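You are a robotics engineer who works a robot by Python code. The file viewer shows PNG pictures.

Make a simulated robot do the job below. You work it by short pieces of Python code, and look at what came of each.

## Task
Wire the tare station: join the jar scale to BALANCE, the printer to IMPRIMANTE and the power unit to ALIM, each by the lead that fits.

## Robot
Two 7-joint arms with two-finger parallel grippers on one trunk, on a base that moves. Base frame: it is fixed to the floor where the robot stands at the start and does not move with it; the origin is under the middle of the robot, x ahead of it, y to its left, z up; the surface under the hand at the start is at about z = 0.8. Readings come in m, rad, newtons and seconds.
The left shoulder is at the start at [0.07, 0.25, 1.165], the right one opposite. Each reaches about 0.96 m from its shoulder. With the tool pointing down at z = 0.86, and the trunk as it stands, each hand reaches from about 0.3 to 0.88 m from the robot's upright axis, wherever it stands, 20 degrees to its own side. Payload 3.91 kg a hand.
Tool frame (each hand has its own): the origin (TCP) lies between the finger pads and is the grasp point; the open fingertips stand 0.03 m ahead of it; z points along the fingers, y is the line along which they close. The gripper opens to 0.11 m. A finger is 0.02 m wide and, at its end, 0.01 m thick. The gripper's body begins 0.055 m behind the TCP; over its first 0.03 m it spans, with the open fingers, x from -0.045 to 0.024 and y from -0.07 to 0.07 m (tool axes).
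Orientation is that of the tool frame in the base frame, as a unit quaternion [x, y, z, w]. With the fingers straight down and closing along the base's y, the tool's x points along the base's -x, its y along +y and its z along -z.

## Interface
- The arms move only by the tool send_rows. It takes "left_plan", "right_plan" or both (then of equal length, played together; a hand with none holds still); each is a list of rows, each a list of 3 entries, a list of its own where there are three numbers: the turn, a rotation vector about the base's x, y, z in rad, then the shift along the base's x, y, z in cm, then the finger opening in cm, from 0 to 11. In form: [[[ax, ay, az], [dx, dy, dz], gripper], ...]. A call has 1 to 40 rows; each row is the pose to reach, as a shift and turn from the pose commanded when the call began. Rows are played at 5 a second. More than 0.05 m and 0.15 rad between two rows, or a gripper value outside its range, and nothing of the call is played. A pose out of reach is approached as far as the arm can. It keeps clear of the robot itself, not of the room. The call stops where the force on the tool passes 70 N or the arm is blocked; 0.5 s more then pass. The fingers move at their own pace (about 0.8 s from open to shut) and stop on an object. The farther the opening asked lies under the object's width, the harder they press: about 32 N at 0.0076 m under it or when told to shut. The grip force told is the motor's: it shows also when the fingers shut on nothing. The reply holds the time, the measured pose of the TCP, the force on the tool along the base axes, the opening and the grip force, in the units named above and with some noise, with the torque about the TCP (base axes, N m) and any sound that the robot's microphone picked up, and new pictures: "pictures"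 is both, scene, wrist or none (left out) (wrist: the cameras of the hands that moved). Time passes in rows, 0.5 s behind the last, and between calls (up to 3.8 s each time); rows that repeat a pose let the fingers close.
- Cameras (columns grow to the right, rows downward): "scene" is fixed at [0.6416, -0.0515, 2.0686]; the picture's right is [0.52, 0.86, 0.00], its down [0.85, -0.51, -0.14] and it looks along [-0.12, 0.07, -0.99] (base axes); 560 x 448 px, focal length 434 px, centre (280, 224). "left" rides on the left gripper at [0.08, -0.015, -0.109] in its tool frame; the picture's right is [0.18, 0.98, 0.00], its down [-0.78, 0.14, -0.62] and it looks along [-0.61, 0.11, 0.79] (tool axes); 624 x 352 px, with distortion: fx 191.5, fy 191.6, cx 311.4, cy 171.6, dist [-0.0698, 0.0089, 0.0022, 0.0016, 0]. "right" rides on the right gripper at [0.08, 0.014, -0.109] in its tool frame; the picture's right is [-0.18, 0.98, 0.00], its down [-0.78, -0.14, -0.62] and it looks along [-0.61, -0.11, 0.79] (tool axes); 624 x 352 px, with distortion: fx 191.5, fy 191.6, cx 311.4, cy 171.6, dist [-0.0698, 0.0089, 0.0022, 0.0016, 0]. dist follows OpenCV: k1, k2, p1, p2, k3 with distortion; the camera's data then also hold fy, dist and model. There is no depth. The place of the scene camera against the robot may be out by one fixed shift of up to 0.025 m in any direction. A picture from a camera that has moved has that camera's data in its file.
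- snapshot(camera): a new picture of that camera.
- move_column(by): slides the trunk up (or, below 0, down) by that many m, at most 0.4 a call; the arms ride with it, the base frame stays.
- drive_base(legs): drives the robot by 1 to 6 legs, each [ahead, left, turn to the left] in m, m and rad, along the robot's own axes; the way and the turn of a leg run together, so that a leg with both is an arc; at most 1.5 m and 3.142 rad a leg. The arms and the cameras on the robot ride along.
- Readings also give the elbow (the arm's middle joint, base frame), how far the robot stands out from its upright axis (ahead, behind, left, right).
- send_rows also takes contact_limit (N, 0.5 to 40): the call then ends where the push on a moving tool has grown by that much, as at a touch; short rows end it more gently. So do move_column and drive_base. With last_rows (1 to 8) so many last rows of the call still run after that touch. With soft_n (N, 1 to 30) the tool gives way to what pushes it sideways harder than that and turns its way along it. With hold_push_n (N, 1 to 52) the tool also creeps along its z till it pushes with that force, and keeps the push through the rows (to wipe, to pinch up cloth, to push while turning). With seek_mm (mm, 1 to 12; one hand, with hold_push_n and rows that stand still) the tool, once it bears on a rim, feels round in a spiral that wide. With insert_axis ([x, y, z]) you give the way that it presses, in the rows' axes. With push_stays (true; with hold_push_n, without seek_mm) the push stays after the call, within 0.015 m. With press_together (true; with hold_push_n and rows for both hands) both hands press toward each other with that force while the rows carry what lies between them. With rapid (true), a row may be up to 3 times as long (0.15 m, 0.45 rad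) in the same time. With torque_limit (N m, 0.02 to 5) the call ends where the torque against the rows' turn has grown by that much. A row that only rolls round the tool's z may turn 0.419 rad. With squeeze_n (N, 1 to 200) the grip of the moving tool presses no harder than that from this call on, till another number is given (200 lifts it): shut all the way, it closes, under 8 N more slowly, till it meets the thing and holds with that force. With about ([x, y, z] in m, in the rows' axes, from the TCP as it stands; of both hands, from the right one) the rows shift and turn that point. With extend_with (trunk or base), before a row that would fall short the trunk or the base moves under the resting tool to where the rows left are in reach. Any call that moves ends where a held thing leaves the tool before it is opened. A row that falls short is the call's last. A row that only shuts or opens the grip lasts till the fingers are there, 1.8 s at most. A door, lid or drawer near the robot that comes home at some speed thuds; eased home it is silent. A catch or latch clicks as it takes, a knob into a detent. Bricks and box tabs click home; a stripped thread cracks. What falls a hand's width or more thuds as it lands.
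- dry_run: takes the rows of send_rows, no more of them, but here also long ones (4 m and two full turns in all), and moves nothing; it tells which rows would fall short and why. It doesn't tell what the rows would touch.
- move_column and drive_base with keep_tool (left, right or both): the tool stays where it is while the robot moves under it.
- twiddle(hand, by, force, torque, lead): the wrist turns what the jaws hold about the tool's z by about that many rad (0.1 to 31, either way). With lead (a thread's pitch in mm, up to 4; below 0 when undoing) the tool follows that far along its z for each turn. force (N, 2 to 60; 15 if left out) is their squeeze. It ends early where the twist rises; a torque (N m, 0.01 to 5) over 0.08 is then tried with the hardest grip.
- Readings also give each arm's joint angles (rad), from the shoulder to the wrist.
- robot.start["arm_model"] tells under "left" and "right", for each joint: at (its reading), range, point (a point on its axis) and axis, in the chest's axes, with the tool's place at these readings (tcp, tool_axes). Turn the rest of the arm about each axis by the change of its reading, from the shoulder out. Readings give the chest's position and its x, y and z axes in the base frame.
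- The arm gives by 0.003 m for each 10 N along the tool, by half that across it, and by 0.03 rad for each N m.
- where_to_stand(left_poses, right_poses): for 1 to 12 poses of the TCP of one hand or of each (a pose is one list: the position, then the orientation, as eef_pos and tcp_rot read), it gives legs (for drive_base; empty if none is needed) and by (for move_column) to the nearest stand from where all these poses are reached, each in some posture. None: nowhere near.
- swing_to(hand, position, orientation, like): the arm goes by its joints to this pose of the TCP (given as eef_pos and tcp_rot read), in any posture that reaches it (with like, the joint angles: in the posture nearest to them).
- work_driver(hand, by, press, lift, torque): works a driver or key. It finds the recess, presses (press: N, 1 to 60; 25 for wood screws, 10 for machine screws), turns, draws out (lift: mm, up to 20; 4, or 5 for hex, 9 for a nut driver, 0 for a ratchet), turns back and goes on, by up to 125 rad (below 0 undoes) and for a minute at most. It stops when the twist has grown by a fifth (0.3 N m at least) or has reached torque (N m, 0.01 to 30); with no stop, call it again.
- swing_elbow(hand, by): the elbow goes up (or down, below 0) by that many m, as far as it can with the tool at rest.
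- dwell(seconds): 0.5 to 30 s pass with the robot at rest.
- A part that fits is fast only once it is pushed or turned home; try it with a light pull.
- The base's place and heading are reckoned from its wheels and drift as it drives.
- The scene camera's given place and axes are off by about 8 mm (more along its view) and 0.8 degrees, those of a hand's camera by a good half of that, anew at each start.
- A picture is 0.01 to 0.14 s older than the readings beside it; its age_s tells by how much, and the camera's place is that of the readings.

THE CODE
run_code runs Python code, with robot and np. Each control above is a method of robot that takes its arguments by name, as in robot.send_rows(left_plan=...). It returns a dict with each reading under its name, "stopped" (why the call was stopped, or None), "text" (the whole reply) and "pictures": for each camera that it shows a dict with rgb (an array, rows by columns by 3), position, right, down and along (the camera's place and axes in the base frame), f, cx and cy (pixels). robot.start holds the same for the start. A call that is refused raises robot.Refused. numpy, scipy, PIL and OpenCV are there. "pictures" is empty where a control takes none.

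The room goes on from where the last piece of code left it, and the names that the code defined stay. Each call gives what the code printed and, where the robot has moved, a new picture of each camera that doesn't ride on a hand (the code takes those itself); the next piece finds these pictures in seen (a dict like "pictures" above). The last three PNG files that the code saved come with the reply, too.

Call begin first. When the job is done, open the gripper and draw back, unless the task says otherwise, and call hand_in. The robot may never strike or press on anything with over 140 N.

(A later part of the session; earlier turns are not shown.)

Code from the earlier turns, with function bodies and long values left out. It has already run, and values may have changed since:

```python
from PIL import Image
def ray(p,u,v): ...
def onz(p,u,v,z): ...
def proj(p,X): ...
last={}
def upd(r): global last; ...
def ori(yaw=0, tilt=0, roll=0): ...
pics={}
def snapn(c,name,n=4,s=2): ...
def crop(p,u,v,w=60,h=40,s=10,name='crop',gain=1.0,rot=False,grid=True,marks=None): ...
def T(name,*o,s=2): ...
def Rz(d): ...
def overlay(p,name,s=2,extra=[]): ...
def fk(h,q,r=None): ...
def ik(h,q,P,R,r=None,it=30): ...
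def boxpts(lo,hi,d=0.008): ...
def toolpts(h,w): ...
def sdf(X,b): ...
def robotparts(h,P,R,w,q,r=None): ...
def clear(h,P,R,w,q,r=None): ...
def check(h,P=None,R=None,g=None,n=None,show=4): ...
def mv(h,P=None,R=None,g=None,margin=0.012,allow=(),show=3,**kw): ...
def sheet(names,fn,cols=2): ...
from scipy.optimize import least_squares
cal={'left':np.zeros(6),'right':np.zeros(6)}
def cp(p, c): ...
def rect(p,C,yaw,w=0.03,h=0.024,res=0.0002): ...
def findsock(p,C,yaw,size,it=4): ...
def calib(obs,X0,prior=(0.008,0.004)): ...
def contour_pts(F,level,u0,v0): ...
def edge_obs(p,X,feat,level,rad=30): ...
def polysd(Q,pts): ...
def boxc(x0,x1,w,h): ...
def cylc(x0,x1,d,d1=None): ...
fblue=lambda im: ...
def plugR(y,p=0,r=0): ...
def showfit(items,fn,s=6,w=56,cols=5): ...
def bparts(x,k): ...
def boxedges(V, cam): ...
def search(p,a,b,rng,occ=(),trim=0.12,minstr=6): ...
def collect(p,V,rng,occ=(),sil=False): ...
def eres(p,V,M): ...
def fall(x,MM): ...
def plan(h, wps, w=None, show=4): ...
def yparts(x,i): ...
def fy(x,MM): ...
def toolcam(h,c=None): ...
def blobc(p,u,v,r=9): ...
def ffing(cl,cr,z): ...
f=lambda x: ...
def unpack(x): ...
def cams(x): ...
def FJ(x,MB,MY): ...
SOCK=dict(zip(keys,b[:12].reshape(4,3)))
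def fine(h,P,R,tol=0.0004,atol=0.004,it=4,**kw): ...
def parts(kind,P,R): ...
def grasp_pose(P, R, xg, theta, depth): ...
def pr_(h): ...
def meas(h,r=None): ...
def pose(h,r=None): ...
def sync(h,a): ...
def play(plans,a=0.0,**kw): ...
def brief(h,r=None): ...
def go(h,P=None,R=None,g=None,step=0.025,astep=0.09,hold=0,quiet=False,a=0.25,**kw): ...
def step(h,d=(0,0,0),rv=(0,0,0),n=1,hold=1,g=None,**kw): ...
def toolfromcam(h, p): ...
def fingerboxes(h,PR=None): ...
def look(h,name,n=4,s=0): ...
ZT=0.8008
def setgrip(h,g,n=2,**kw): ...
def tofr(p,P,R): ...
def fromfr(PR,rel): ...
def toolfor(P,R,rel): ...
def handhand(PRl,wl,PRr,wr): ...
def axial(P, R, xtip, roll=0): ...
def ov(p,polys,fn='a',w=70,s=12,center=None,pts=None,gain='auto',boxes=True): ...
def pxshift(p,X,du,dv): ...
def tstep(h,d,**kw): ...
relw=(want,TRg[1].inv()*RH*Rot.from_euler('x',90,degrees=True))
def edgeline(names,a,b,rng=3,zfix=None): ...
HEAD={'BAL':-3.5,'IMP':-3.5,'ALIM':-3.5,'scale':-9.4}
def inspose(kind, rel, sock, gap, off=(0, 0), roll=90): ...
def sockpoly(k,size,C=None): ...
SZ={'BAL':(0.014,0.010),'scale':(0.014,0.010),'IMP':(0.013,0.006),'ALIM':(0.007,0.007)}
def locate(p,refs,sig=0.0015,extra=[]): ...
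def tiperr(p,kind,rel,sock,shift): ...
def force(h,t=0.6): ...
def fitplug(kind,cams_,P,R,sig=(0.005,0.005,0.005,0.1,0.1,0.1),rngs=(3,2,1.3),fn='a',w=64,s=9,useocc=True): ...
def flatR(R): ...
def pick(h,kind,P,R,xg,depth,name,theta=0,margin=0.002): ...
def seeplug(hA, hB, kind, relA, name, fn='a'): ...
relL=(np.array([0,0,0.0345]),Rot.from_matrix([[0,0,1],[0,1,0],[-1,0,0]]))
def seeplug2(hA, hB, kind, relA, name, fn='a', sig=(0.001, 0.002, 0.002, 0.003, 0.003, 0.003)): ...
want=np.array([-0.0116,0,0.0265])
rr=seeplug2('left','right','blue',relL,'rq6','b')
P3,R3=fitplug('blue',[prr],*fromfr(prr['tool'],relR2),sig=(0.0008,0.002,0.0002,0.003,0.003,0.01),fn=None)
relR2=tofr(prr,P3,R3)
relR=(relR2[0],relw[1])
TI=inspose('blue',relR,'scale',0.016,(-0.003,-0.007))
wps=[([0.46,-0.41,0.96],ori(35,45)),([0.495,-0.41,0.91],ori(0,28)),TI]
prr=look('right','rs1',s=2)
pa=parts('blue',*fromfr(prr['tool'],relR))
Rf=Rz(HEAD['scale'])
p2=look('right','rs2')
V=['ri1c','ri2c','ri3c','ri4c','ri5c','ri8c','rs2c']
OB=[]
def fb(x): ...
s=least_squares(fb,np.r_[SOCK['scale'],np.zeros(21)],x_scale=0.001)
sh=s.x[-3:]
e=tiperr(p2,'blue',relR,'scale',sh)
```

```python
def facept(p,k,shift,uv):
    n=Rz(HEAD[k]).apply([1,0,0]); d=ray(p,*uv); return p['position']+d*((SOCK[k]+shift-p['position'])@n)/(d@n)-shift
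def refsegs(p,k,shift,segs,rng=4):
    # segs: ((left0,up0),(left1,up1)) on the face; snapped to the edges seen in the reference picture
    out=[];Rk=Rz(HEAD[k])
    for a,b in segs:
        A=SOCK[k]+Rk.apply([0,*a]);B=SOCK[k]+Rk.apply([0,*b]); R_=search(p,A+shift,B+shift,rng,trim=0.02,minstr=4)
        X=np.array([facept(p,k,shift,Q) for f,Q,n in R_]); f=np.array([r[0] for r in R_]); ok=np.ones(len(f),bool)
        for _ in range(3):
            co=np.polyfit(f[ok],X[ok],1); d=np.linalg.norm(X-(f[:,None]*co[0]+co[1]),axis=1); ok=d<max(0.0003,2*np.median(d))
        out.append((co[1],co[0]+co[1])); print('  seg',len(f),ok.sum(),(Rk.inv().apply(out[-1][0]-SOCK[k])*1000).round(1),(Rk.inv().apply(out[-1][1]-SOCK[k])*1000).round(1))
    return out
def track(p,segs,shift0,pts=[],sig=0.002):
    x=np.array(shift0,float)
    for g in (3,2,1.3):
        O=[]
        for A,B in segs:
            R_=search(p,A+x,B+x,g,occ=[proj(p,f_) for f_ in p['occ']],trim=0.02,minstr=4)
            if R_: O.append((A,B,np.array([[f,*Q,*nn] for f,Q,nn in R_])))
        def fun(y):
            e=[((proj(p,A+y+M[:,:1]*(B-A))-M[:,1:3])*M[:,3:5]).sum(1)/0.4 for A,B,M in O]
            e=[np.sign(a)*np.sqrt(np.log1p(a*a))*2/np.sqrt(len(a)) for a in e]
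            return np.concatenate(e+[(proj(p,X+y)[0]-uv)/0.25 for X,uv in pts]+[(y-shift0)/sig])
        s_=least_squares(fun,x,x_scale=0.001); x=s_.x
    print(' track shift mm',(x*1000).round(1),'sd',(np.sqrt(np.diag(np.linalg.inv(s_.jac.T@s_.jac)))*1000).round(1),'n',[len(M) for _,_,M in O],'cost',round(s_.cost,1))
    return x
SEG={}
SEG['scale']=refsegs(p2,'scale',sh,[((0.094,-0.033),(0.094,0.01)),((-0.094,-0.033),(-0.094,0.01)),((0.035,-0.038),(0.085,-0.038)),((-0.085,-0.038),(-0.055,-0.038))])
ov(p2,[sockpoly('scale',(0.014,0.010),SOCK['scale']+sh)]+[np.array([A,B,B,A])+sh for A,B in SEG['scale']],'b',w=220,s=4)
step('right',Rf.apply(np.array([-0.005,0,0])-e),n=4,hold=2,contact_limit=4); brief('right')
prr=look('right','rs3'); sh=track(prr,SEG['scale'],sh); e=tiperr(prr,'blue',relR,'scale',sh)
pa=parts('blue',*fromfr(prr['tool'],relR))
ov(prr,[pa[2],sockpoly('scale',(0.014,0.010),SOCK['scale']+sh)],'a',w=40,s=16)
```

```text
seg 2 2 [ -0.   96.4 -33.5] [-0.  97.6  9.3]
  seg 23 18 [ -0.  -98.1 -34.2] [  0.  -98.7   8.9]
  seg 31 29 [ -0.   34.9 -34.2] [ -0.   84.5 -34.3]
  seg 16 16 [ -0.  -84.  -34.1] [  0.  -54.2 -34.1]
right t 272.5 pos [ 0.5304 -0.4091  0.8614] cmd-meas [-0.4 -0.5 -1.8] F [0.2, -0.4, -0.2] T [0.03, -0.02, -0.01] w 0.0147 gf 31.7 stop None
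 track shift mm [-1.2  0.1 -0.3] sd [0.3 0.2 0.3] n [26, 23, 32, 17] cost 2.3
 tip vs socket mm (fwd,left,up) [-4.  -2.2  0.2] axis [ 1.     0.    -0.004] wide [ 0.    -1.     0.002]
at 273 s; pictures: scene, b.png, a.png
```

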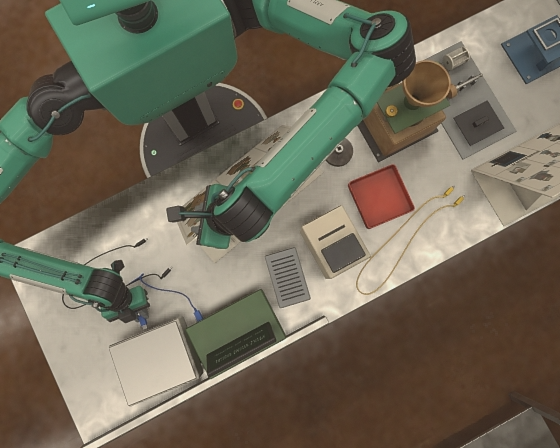

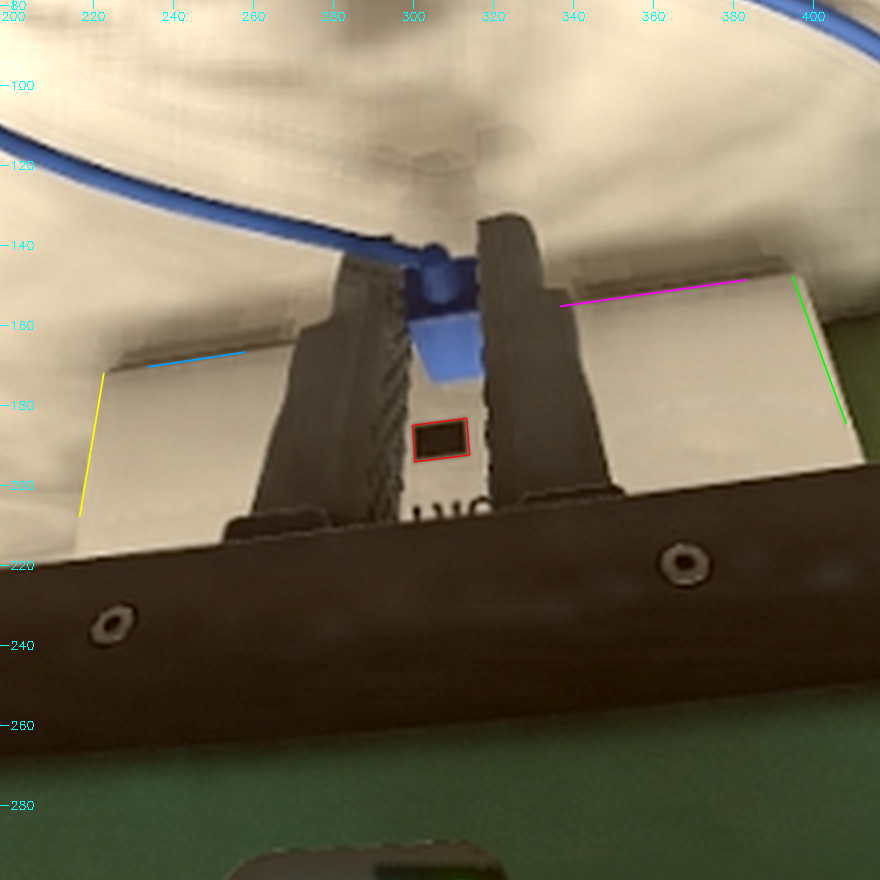

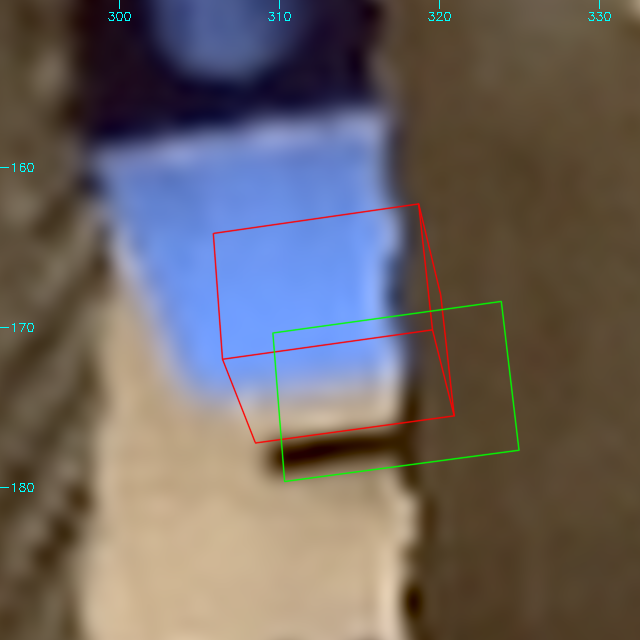

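```python
SEG['scale']=SEG['scale'][1:]
step('right',Rf.apply([0.001,0.001,-0.0002]),hold=2)
prr=look('right','rs4'); 
a1=ov(prr,[parts('blue',*fromfr(prr['tool'],relR))[2]],None,w=40,s=14)
r=step('right',Rf.apply([0.010,0,0]),n=10,hold=0,contact_limit=8); brief('right'); print(force('right'))
prr=look('right','rs5'); sh=track(prr,SEG['scale'],sh,sig=0.001); e=tiperr(prr,'blue',relR,'scale',sh)
a2=ov(prr,[parts('blue',*fromfr(prr['tool'],relR))[0],sockpoly('scale',(0.014,0.010),SOCK['scale']+sh)],None,w=40,s=14)
Image.fromarray(np.hstack([a1,a2])).save('a.png')
```

```text
right t 276.4 pos [ 0.539  -0.4103  0.8616] cmd-meas [ 2.  -0.1 -2.2] F [-5.1, 0.9, -0.7] T [0.01, 0.18, -0.04] w 0.0147 gf 31.9 stop None
(array([-4.4,  0.5, -0.7]), array([ 0.04,  0.15, -0.01]))
 track shift mm [-1.1 -0.8  0.9] sd [0.6 0.6 0.5] n [25, 34, 17] cost 1.8
 tip vs socket mm (fwd,left,up) [ 5.3 -0.7 -0.5] axis [ 1.    -0.001 -0.009] wide [-0.001 -1.     0.004]
at 278 s; pictures: scene, a.png
```

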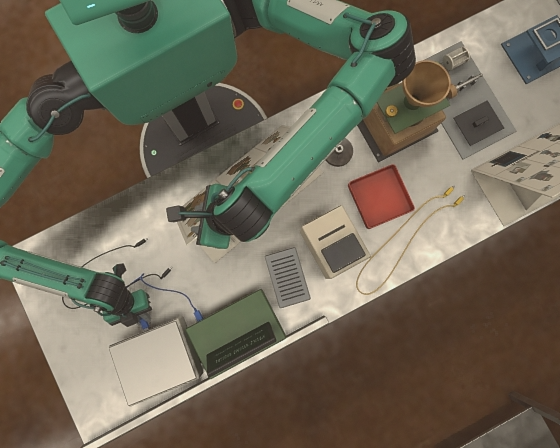

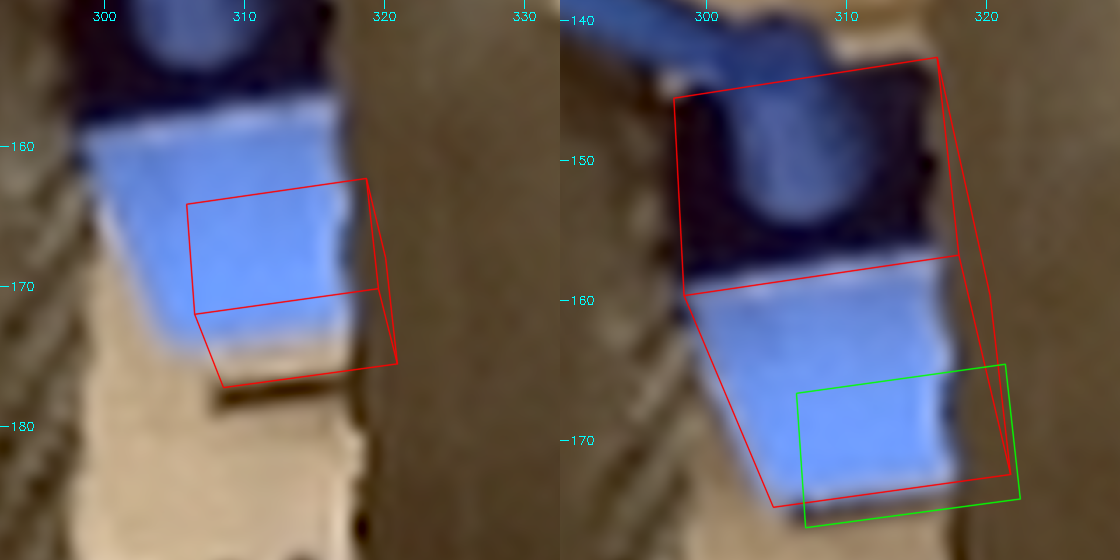

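```python
r=step('right',Rf.apply([0.013,0,0]),n=13,hold=0,contact_limit=18); brief('right'); print(force('right'))
prr=look('right','rs6'); sh=track(prr,SEG['scale'],sh,sig=0.002); e=tiperr(prr,'blue',relR,'scale',sh)
ov(prr,[parts('blue',*fromfr(prr['tool'],relR))[0],sockpoly('scale',(0.014,0.010),SOCK['scale']+sh)],'a',w=50,s=14)
```

```text
right t 280.4 pos [ 0.5465 -0.4127  0.8605] cmd-meas [0. 0. 0.] F [-19.0, 3.7, -0.2] T [0.02, 0.31, -0.02] w 0.0147 gf 31.7 stop None
   >> heard: snap
(array([-22.1,   2.7,   0.9]), array([ 0.06,  0.33, -0.01]))
 track shift mm [-1.4  0.7 -1. ] sd [1.2 1.3 1.1] n [23, 35, 18] cost 1.6
 tip vs socket mm (fwd,left,up) [12.1 -1.  -0.8] axis [ 1.    -0.001 -0.022] wide [-0.001 -1.     0.005]
at 281 s; pictures: scene, a.png
```

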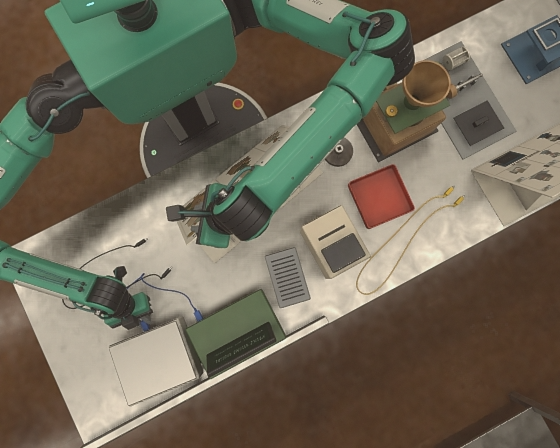

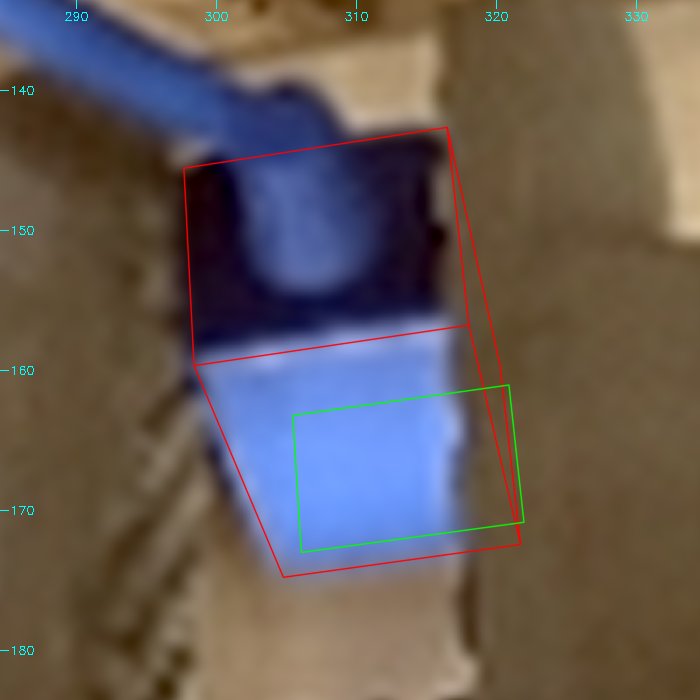

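```python
def easeoff(h,Rf,target=3.0,maxn=10):
    for i in range(maxn):
        F,_=force(h); f=Rf.inv().apply(F); print('  F',f.round(1))
        if f[0]>target: break
        step(h,Rf.apply([-min(0.003,max(0.001,(target+1-f[0])*0.0002)),0,0]))
    return f
f=easeoff('right',Rf)
prr=look('right','rs7'); sh=track(prr,SEG['scale'],sh,sig=0.001); e=tiperr(prr,'blue',relR,'scale',sh)
step('right',Rf.apply([0.0008,0,0])); print(force('right'))
setgrip('right',3.2,4); sync('right',1); brief('right')
tstep('right',[0,0,-0.03],n=4,contact_limit=5); brief('right')
prr=look('right','rs8',s=2)
mv('right',[0.515,-0.41,0.95],ori(-9,10))
mv('right',[0.50,-0.45,0.97],ori(-10,-20))
prr=look('right','r9',s=2)
```

```text
F [-21.4  -0.9   0.6]
  F [-15.7   0.5   1.9]
  F [-6.6  0.3  0.2]
  F [-1.4  0.3  0.3]
  F [ 3.4 -0.3 -0.6]
 track shift mm [-1.   0.3 -0.1] sd [0.6 0.6 0.5] n [25, 35, 18] cost 1.6
 tip vs socket mm (fwd,left,up) [11.4 -0.5 -0.3] axis [ 1.     0.    -0.003] wide [ 0.    -1.     0.003]
(array([ 0.6, -1.4, -1. ]), array([-0.02, -0.01, -0.04]))
right t 289.3 pos [ 0.545  -0.4109  0.8594] cmd-meas [0. 0. 0.] F [0.3, 0.3, 0.1] T [-0.01, 0.02, 0.01] w 0.0319 gf 0.2 stop None
right t 291.1 pos [ 0.5328 -0.4084  0.8861] cmd-meas [-0.2 -0.3  0.5] F [0.7, 0.0, 0.0] T [0.01, -0.05, 0.02] w 0.0319 gf 0.1 stop None
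  clr [('finger-scale', 27, 0.2), ('finger-table', 66, 0.2), ('body-scale', 83, 0.2)] ikerr 0.000 q [ 0.97  1.26 -0.94  2.03  1.31 -1.58  0.85]
right t 293.3 pos [ 0.5166 -0.4104  0.9509] cmd-meas [-1.2  0.3 -0.7] F [-0.1, 0.7, -0.7] T [-0.03, -0.03, 0.01] w 0.0319 gf 0.1 stop None
  clr [('finger-scale', 61, 0.1), ('body-scale', 121, 1.0), ('finger-table', 121, 0.1)] ikerr 0.000 q [ 1.09  1.16 -0.98  1.71  1.63 -2.01  0.72]
right t 295.0 pos [ 0.4986 -0.4501  0.9699] cmd-meas [1.  0.1 0.1] F [0.1, 0.6, 0.6] T [0.01, 0.01, -0.03] w 0.0319 gf 0.0 stop None
at 295 s; pictures: scene, rs8.png, r9.png
```

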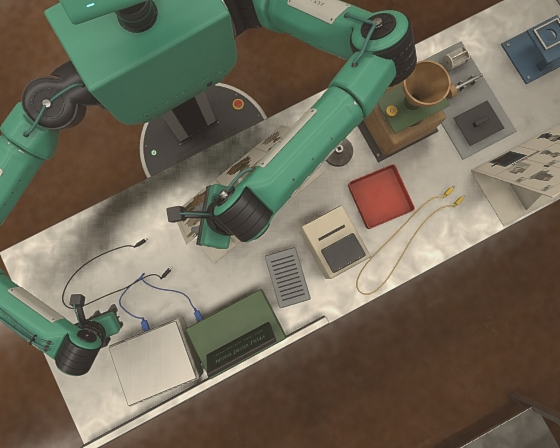

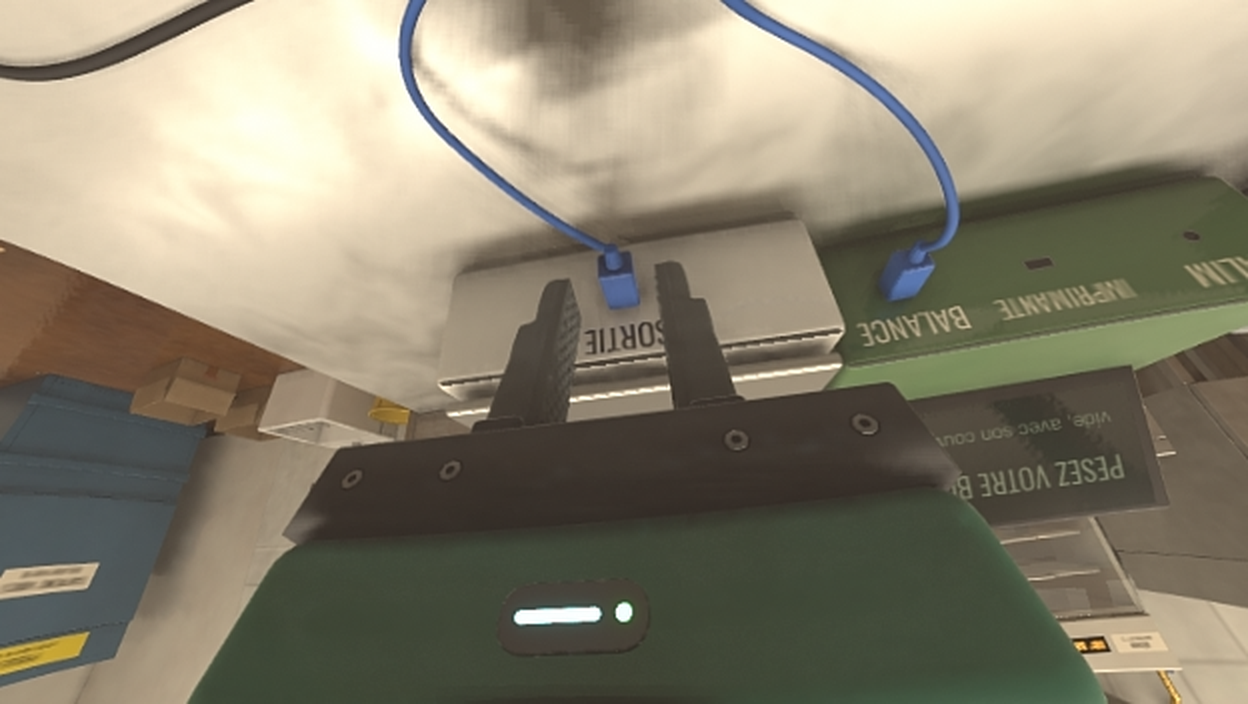

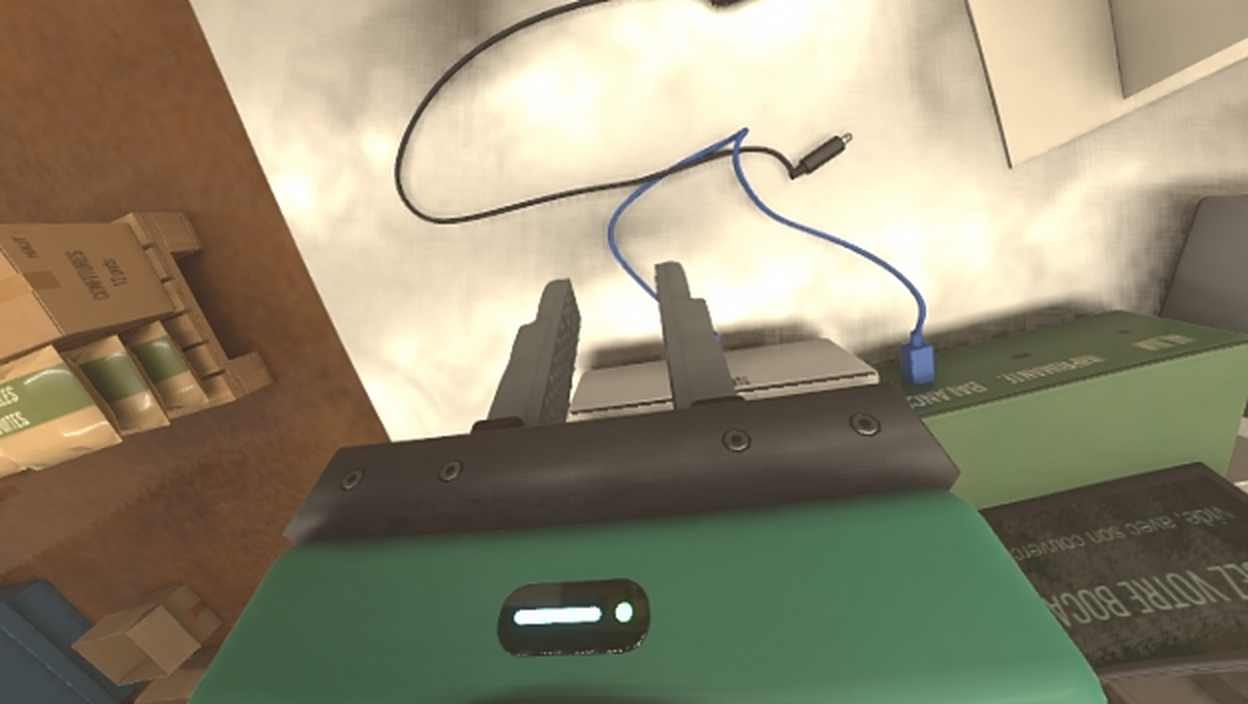

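```python
p9=prr
c1=onz(p9,285,96,ZT+0.002);c2=onz(p9,250,105,ZT+0.002);print(c1,c2,onz(p9,412,77,0.806))
mv('right',[0.44,-0.46,0.88],ori(78,12),g=5)
p=look('right','r10',s=2)
crop(p,*proj(p,[0.45,-0.37,0.81])[0],120,90,8,'a')
```

```text
[ 0.4311 -0.4724  0.8028] [ 0.425  -0.5264  0.8028] [ 0.464  -0.2974  0.806 ]
  clr [('finger-table', 49, 1.0), ('finger-scale', 70, 0.6), ('body-scale', 72, 1.0)] ikerr 0.000 q [ 0.86  1.53 -1.12  2.01  1.61 -1.22 -0.92]
right t 299.4 pos [ 0.4411 -0.4611  0.8805] cmd-meas [-0.8  0.8 -0.4] F [0.1, -1.2, -0.1] T [0.01, 0.02, 0.0] w 0.0497 gf 0.1 stop None
at 300 s; pictures: scene, r10.png, a.png
```

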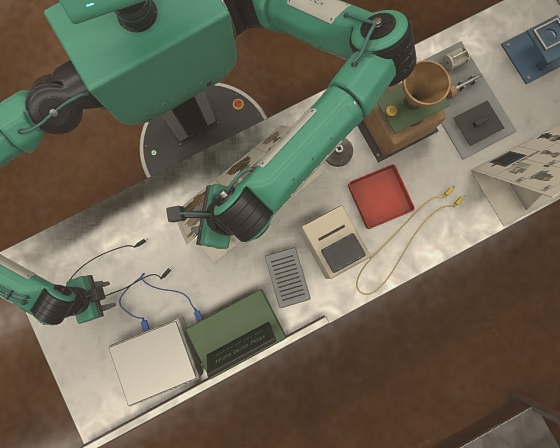

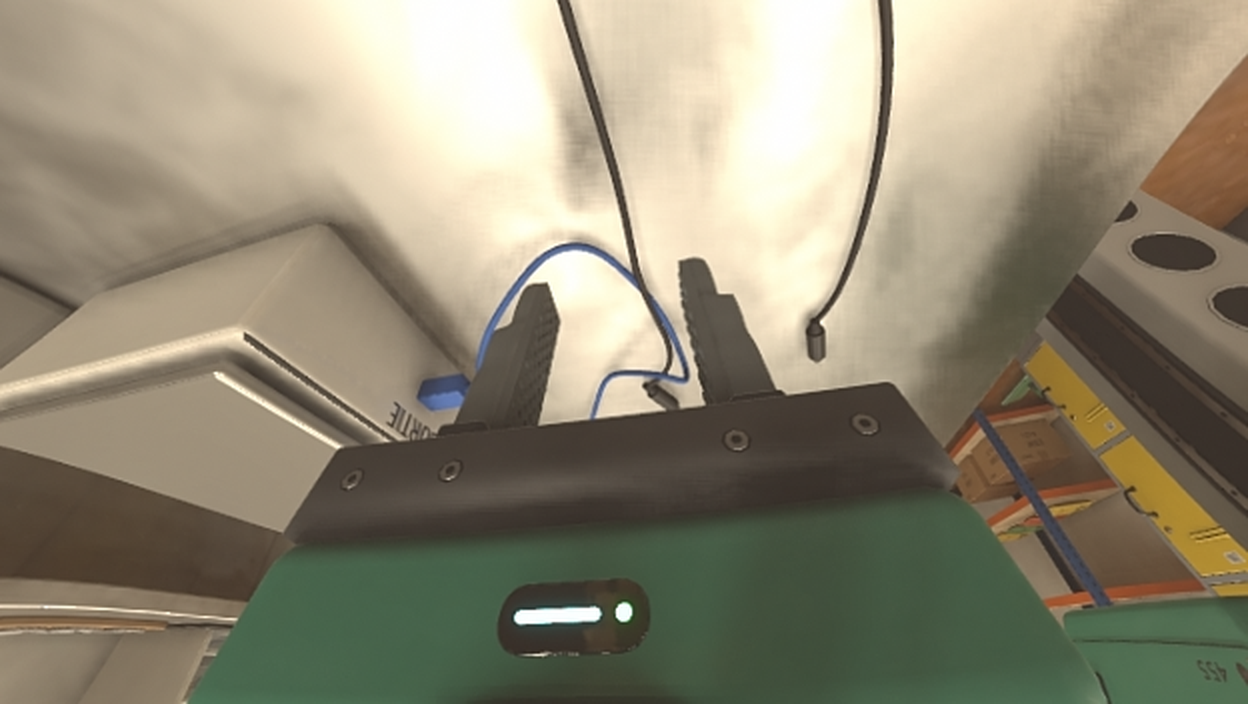

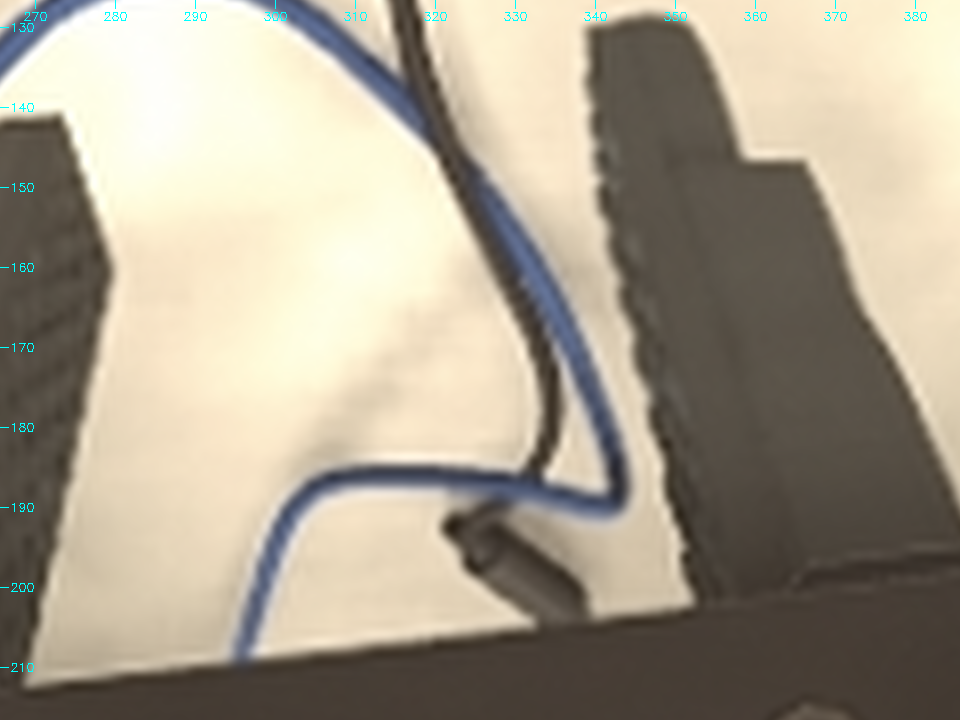

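```python
ca=onz(p,291,25,ZT+0.002);cb=onz(p,305,75,ZT+0.002);cc=onz(p,313,110,ZT+0.002);print(ca,cb,cc)
hd=np.degrees(np.arctan2((cb-ca)[1],(cb-ca)[0])); print(hd)
C=ca*0.5+cb*0.5
G=np.array([C[0],C[1],ZT+0.031]); RG=ori(hd,0)
mv('right',G+[0,0,0.03],RG,g=2.5)
mv('right',G+[0,0,0.003],RG,margin=0.001,step=0.006)
step('right',[0,0,-0.006],n=6,hold=0,contact_limit=2.5); brief('right')
step('right',[0,0,0.0012])
p=look('right','r11'); crop(p,311,150,100,100,8,'a')
```

```text
[ 0.424  -0.5252  0.8028] [ 0.4287 -0.4886  0.8028] [ 0.4346 -0.455   0.8028]
82.60652234079797
  clr [('finger-table', 32, 1.0), ('body-scale', 69, 1.0), ('finger-scale', 85, 0.2)] ikerr 0.000 q [ 0.8   1.54 -1.1   1.99  1.42 -1.31 -0.98]
right t 301.1 pos [ 0.4273 -0.5075  0.8618] cmd-meas [-0.7  0.4  0. ] F [-0.1, -0.1, 0.4] T [-0.01, -0.02, -0.02] w 0.0252 gf 0.1 stop None
  clr [('finger-table', 5, 1.0), ('body-scale', 62, 1.0), ('body-table', 90, 1.0)] ikerr 0.000 q [ 0.76  1.52 -1.12  1.97  1.39 -1.26 -0.97]
right t 303.0 pos [ 0.4259 -0.5068  0.8351] cmd-meas [ 0.3 -0.1 -0.2] F [-0.1, 0.4, 0.2] T [0.01, 0.01, 0.01] w 0.0252 gf 0.1 stop None
right t 305.1 pos [ 0.4258 -0.5069  0.8294] cmd-meas [0. 0. 0.] F [-0.1, 0.3, 0.7] T [0.01, -0.05, 0.03] w 0.0252 gf 0.1 stop stopped in row 6 (right hand): the force on the tool changed by as much as was asked; the commanded pose now lies on the row's line, as far along as the tool got
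at 306 s; pictures: scene, a.png
```

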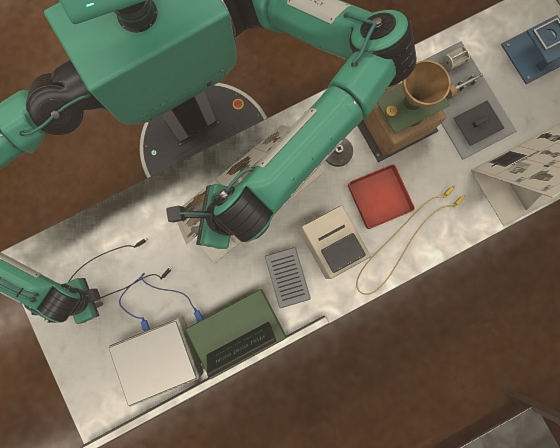

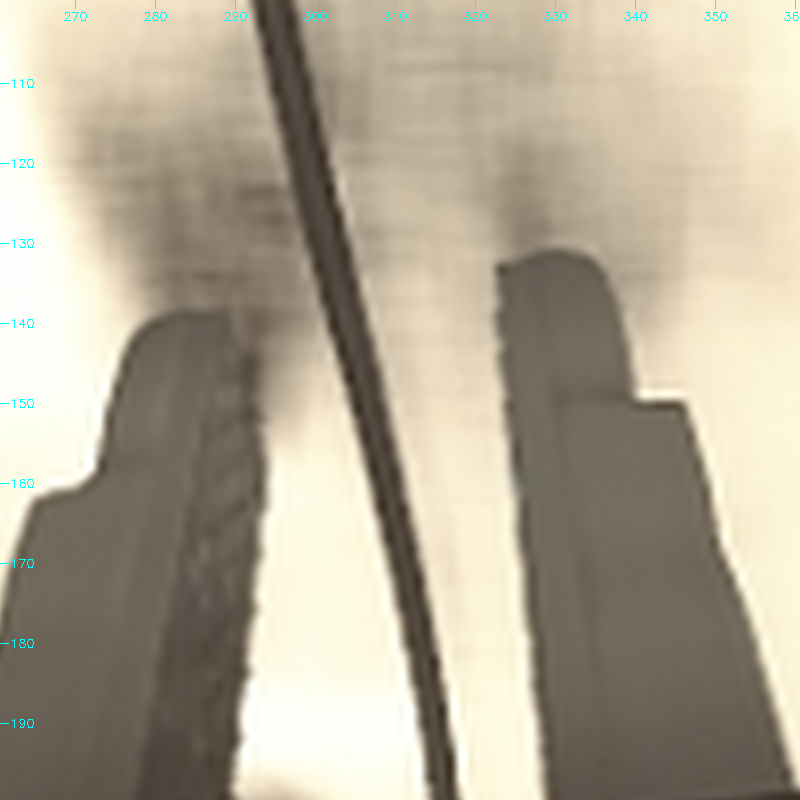

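```python
setgrip('right',0.9,2); setgrip('right',0,4); brief('right')
step('right',[0,0,0.012],n=2); brief('right')
step('right',[-0.005,-0.06,0.005],n=8,contact_limit=3); brief('right')
S=snapn('scene','s4',s=0); a1=crop(S,130,285,130,110,5,None)
step('right',[-0.005,-0.055,0.005],n=8,contact_limit=3); brief('right')
S=snapn('scene','s5',s=0); a2=crop(S,130,285,130,110,5,None)
Image.fromarray(np.hstack([a1,a2])).save('a.png')
```

```text
right t 308.1 pos [ 0.426  -0.5073  0.8309] cmd-meas [-0.2  0.4 -0.3] F [-0.2, 0.1, 0.8] T [-0.04, 0.01, 0.0] w 0.0027 gf 32.5 stop None
right t 309.0 pos [ 0.4264 -0.5078  0.8422] cmd-meas [-0.6  0.9  0.4] F [-0.3, 0.5, -0.5] T [0.01, 0.0, 0.03] w 0.0027 gf 31.8 stop None
right t 311.8 pos [ 0.4205 -0.5686  0.8476] cmd-meas [0.3 1.7 0. ] F [0.3, -0.4, -0.7] T [0.0, 0.02, 0.0] w 0.0027 gf 31.9 stop None
right t 314.6 pos [ 0.4162 -0.6221  0.852 ] cmd-meas [-0.4  0.2  0.6] F [0.9, 0.3, -0.4] T [0.0, -0.04, 0.01] w 0.0031 gf 32.4 stop None
at 315 s; pictures: scene, a.png
```

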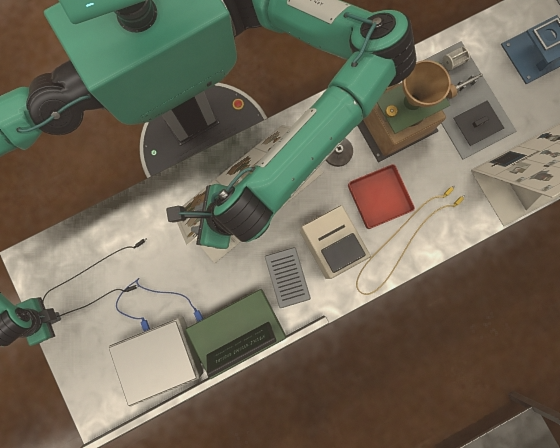

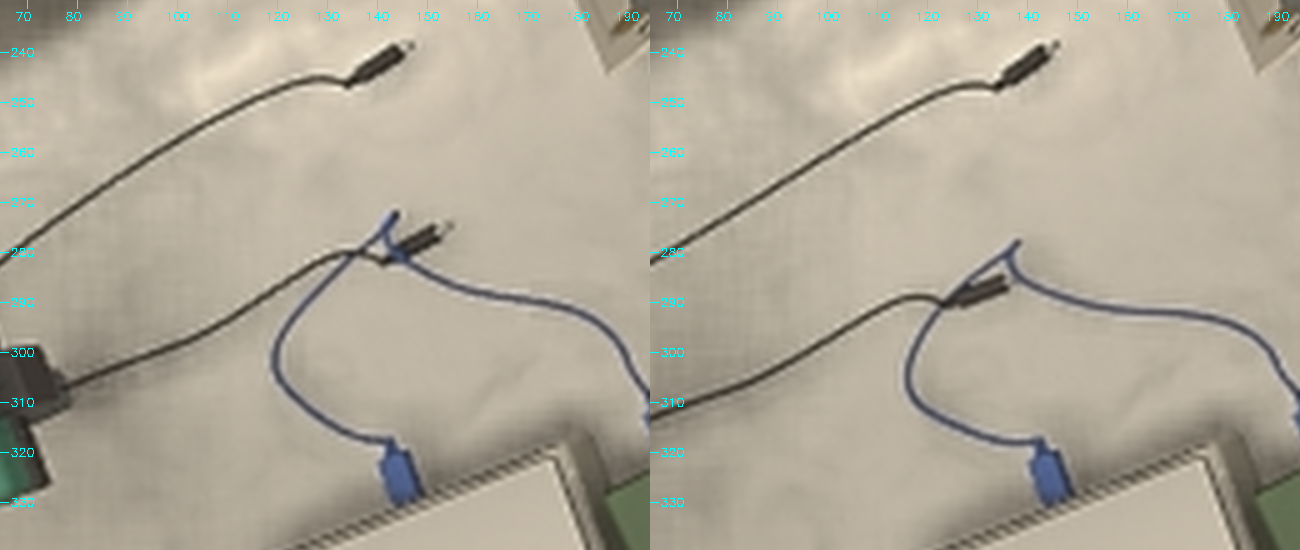

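```python
step('right',[0,-0.005,0.06],n=8,contact_limit=3); 
S=snapn('scene','s4',s=0); a1=crop(S,110,285,130,110,5,None)
step('right',[-0.01,-0.005,0.06],n=8,contact_limit=3); brief('right')
S=snapn('scene','s5',s=0); a2=crop(S,110,285,130,110,5,None)
Image.fromarray(np.hstack([a1,a2])).save('a.png')
p=look('right','r12',s=2)
```

```text
right t 323.6 pos [ 0.4069 -0.6319  0.9738] cmd-meas [-1.1  0.  -1.2] F [0.6, 0.3, 0.5] T [-0.04, 0.01, 0.02] w 0.0031 gf 32.0 stop None
at 326 s; pictures: scene, a.png, r12.png
```

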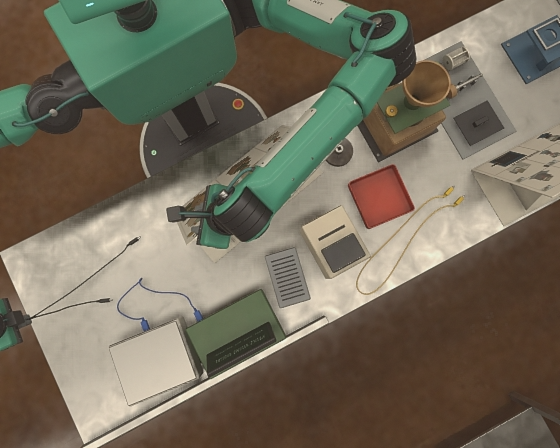

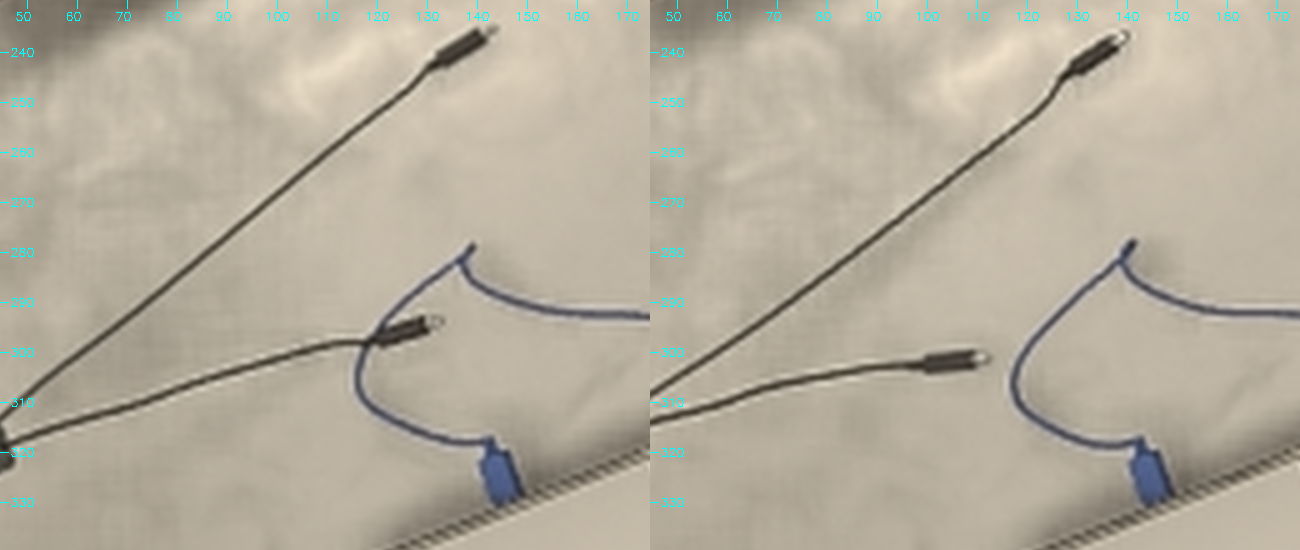

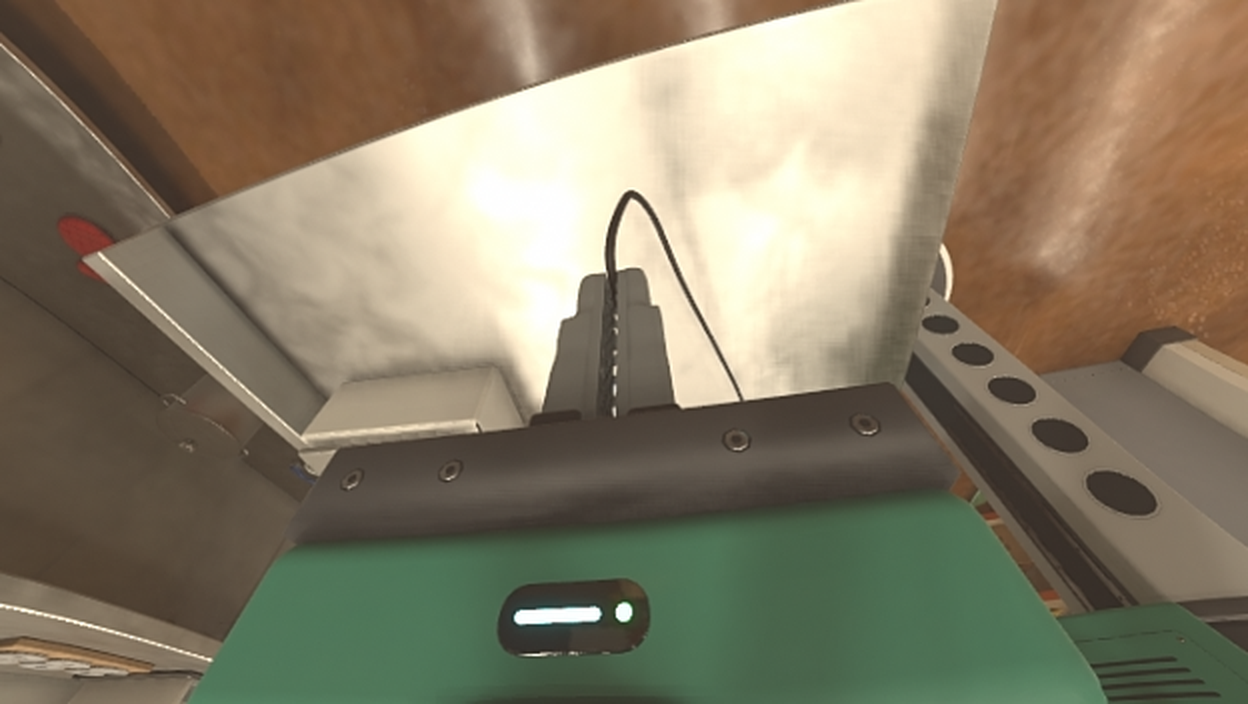

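```python
mv('right',[0.39,-0.645,0.90],None,step=0.012)
mv('right',[0.385,-0.645,0.837],None,step=0.01,margin=0.003)
setgrip('right',2.5,3)
mv('right',[0.385,-0.645,0.93],None,margin=0.003)
mv('right',[0.42,-0.42,1.12],ori(40,20))
S=snapn('scene','s6',s=2.5)
```

```text
clr [('finger-table', 70, 1.0), ('body-table', 155, 1.0), ('body-scale', 167, 1.0)] ikerr 0.000 q [ 0.75  1.75 -1.08  1.79  1.64 -1.23 -1.38]
right t 330.8 pos [ 0.3896 -0.6448  0.8992] cmd-meas [ 0.3 -0.1  0.6] F [0.4, 0.2, 0.0] T [-0.04, -0.01, -0.04] w 0.0031 gf 32.0 stop None
  clr [('finger-table', 7, 1.0), ('body-table', 92, 1.0), ('cam-table', 137, 1.0)] ikerr 0.000 q [ 0.69  1.7  -1.16  1.75  1.59 -1.1  -1.37]
right t 332.9 pos [ 0.3846 -0.6457  0.8363] cmd-meas [0.3 0.5 0.5] F [0.2, -0.4, -0.5] T [-0.01, 0.01, 0.02] w 0.0029 gf 31.7 stop None
  clr [('finger-table', 18, 0.1), ('body-table', 103, 0.1), ('cam-table', 148, 0.1)] ikerr 0.000 q [ 0.75  1.79 -1.03  1.81  1.67 -1.28 -1.39]
right t 335.3 pos [ 0.3866 -0.6447  0.9298] cmd-meas [-1.2 -0.2  0.2] F [-0.3, 0.0, 0.6] T [-0.01, 0.02, -0.03] w 0.0247 gf 0.1 stop None
  clr [('finger-table', 107, 0.0), ('finger-scale', 167, 0.4), ('body-scale', 184, 0.0)] ikerr 0.000 q [ 0.96  1.61 -0.55  2.18  1.86 -1.54 -0.07]
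right t 338.1 pos [ 0.419  -0.4203  1.1197] cmd-meas [0.7 0.2 0.2] F [-0.3, 0.3, 0.2] T [0.0, -0.02, 0.02] w 0.0247 gf 0.1 stop None
at 338 s; pictures: scene, s6.png
```

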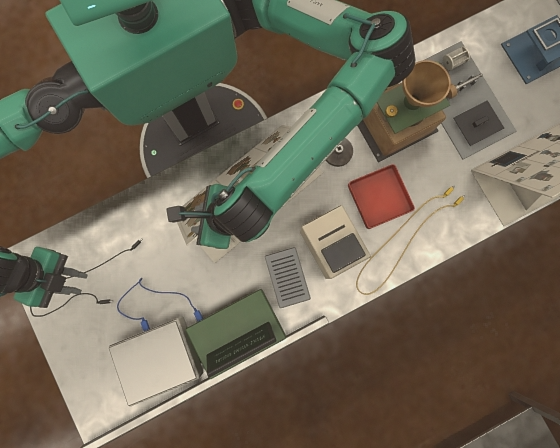

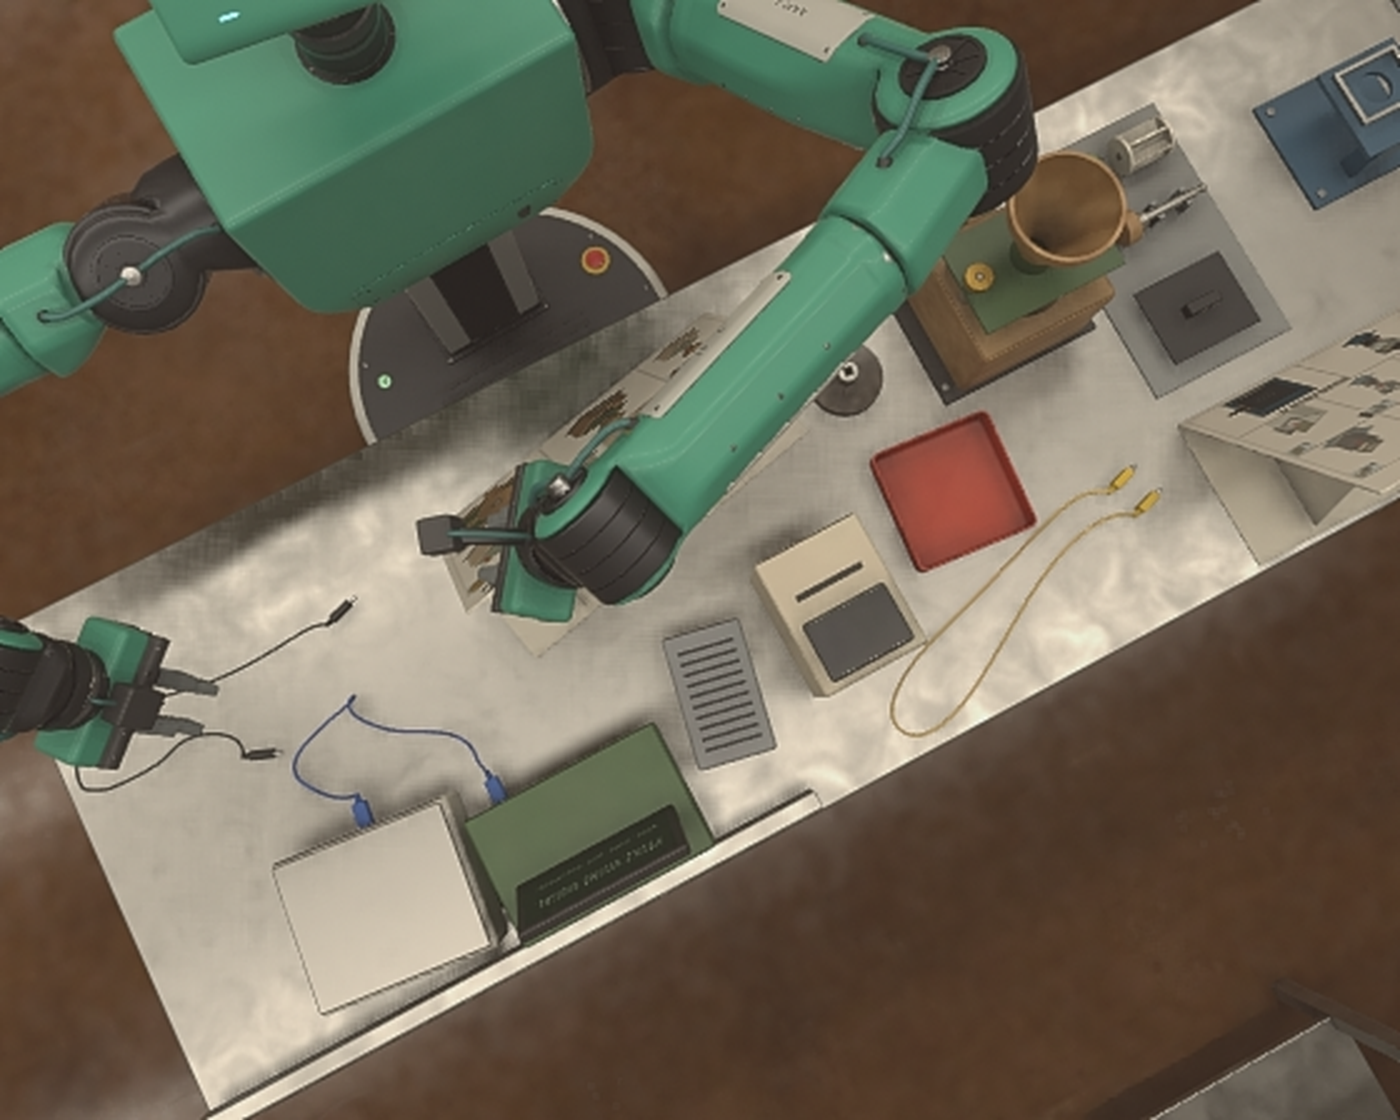

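```python
def CC(n): return cp(pics[n],cal['left' if n[0] in 'lL' else 'right'])
T('sign top R',(CC('L0'),385,135),(CC('l1'),450,126),(CC('l2'),196,90),(pics['rp4c'],692,392))
T('sign top L',(CC('L0'),1147,170),(CC('l1'),979,141),(CC('l2'),764,89))
T('prn',(CC('L0'),745,257),(CC('l1'),719,274),(CC('l2'),557,250),(CC('l5'),542,198))
T('prn2',(CC('L0'),850,282),(CC('l1'),809,295),(CC('l2'),659,270),(CC('l5'),678,228))
T('psu',(CC('L0'),621,228),(CC('l1'),612,259),(CC('l2'),461,240),(CC('l5'),422,178))
T('psu2',(CC('l1'),671,288),(CC('l2'),533,263),(CC('l5'),508,208))
upd(robot.move_column(by=0.12)); sync('left',1);sync('right',1); brief('left');brief('right')
plan('left',[([0.55,0.2,1.25],ori(0,0)),([0.53,0.26,1.1],ori(-45,0)),([0.515,0.24,0.95],ori(-45,10)),([0.505,0.215,0.90],ori(-50,15))],w=0.07)
```

```text
sign top R [ 0.4676 -0.1756  1.0575] [[1.6, -4.4], [0.8, -2.0], [0.8, -3.7], [-6.8, 2.1]]
sign top L [0.405  0.2384 1.0642] [[0.0, -0.9], [-0.0, 1.8], [-0.1, -1.5]]
prn [0.5625 0.0928 0.9209] [[0.7, 0.1], [-0.8, 0.8], [0.2, -0.8], [-0.1, -0.1]]
prn2 [0.5677 0.2144 0.9212] [[0.4, -0.1], [-0.1, 0.4], [0.2, 0.1], [-0.6, -0.6]]
psu [ 0.574  -0.0332  0.8727] [[0.5, 0.1], [-0.1, 2.1], [-0.0, -0.7], [-0.9, -2.0]]
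psu2 [0.5944 0.0537 0.8658] [[0.9, -0.0], [-2.1, 0.8], [1.5, -1.1]]
left t 340.1 pos [ 0.4707 -0.1009  1.3389] cmd-meas [0. 0. 0.] F [0.3, -0.6, 0.3] T [0.01, 0.01, 0.0] w 0.0318 gf 0.0 stop None
right t 340.1 pos [ 0.42   -0.4223  1.2385] cmd-meas [0. 0. 0.] F [0.0, 0.3, -1.3] T [0.04, -0.02, 0.0] w 0.0247 gf 0.1 stop None
[0.55 0.2  1.25] [('finger-sign', 194, 1.0), ('finger-gusset', 254, 1.0), ('body-sign', 259, 1.0), ('upper-funnel', 274, 1.0)] e0.000 [ 2.08  0.74 -1.82  1.81 -1.18  1.59 -2.12]
[0.53 0.26 1.1 ] [('finger-sign', 82, 1.0), ('body-sign', 104, 1.0), ('finger-gusset', 139, 1.0), ('cam-sign', 150, 1.0)] e0.000 [ 1.86  0.93 -1.9   1.97 -1.45  1.41 -2.92]
[0.515 0.24  0.95 ] [('body-sign', 22, 1.0), ('finger-prn', 38, 1.0), ('cam-sign', 44, 1.0), ('wrist-sign', 52, 1.0)] e0.000 [ 1.6   0.94 -2.01  2.02 -1.81  1.03 -2.79]
[0.505 0.215 0.9  ] [('finger-prn', 18, 1.0), ('body-sign', 19, 0.2), ('fore-sign', 26, 1.0), ('wrist-sign', 28, 0.8)] e0.000 [ 1.49  0.9  -2.03  2.01 -1.97  0.88 -2.77]
at 340 s; pictures: scene
```

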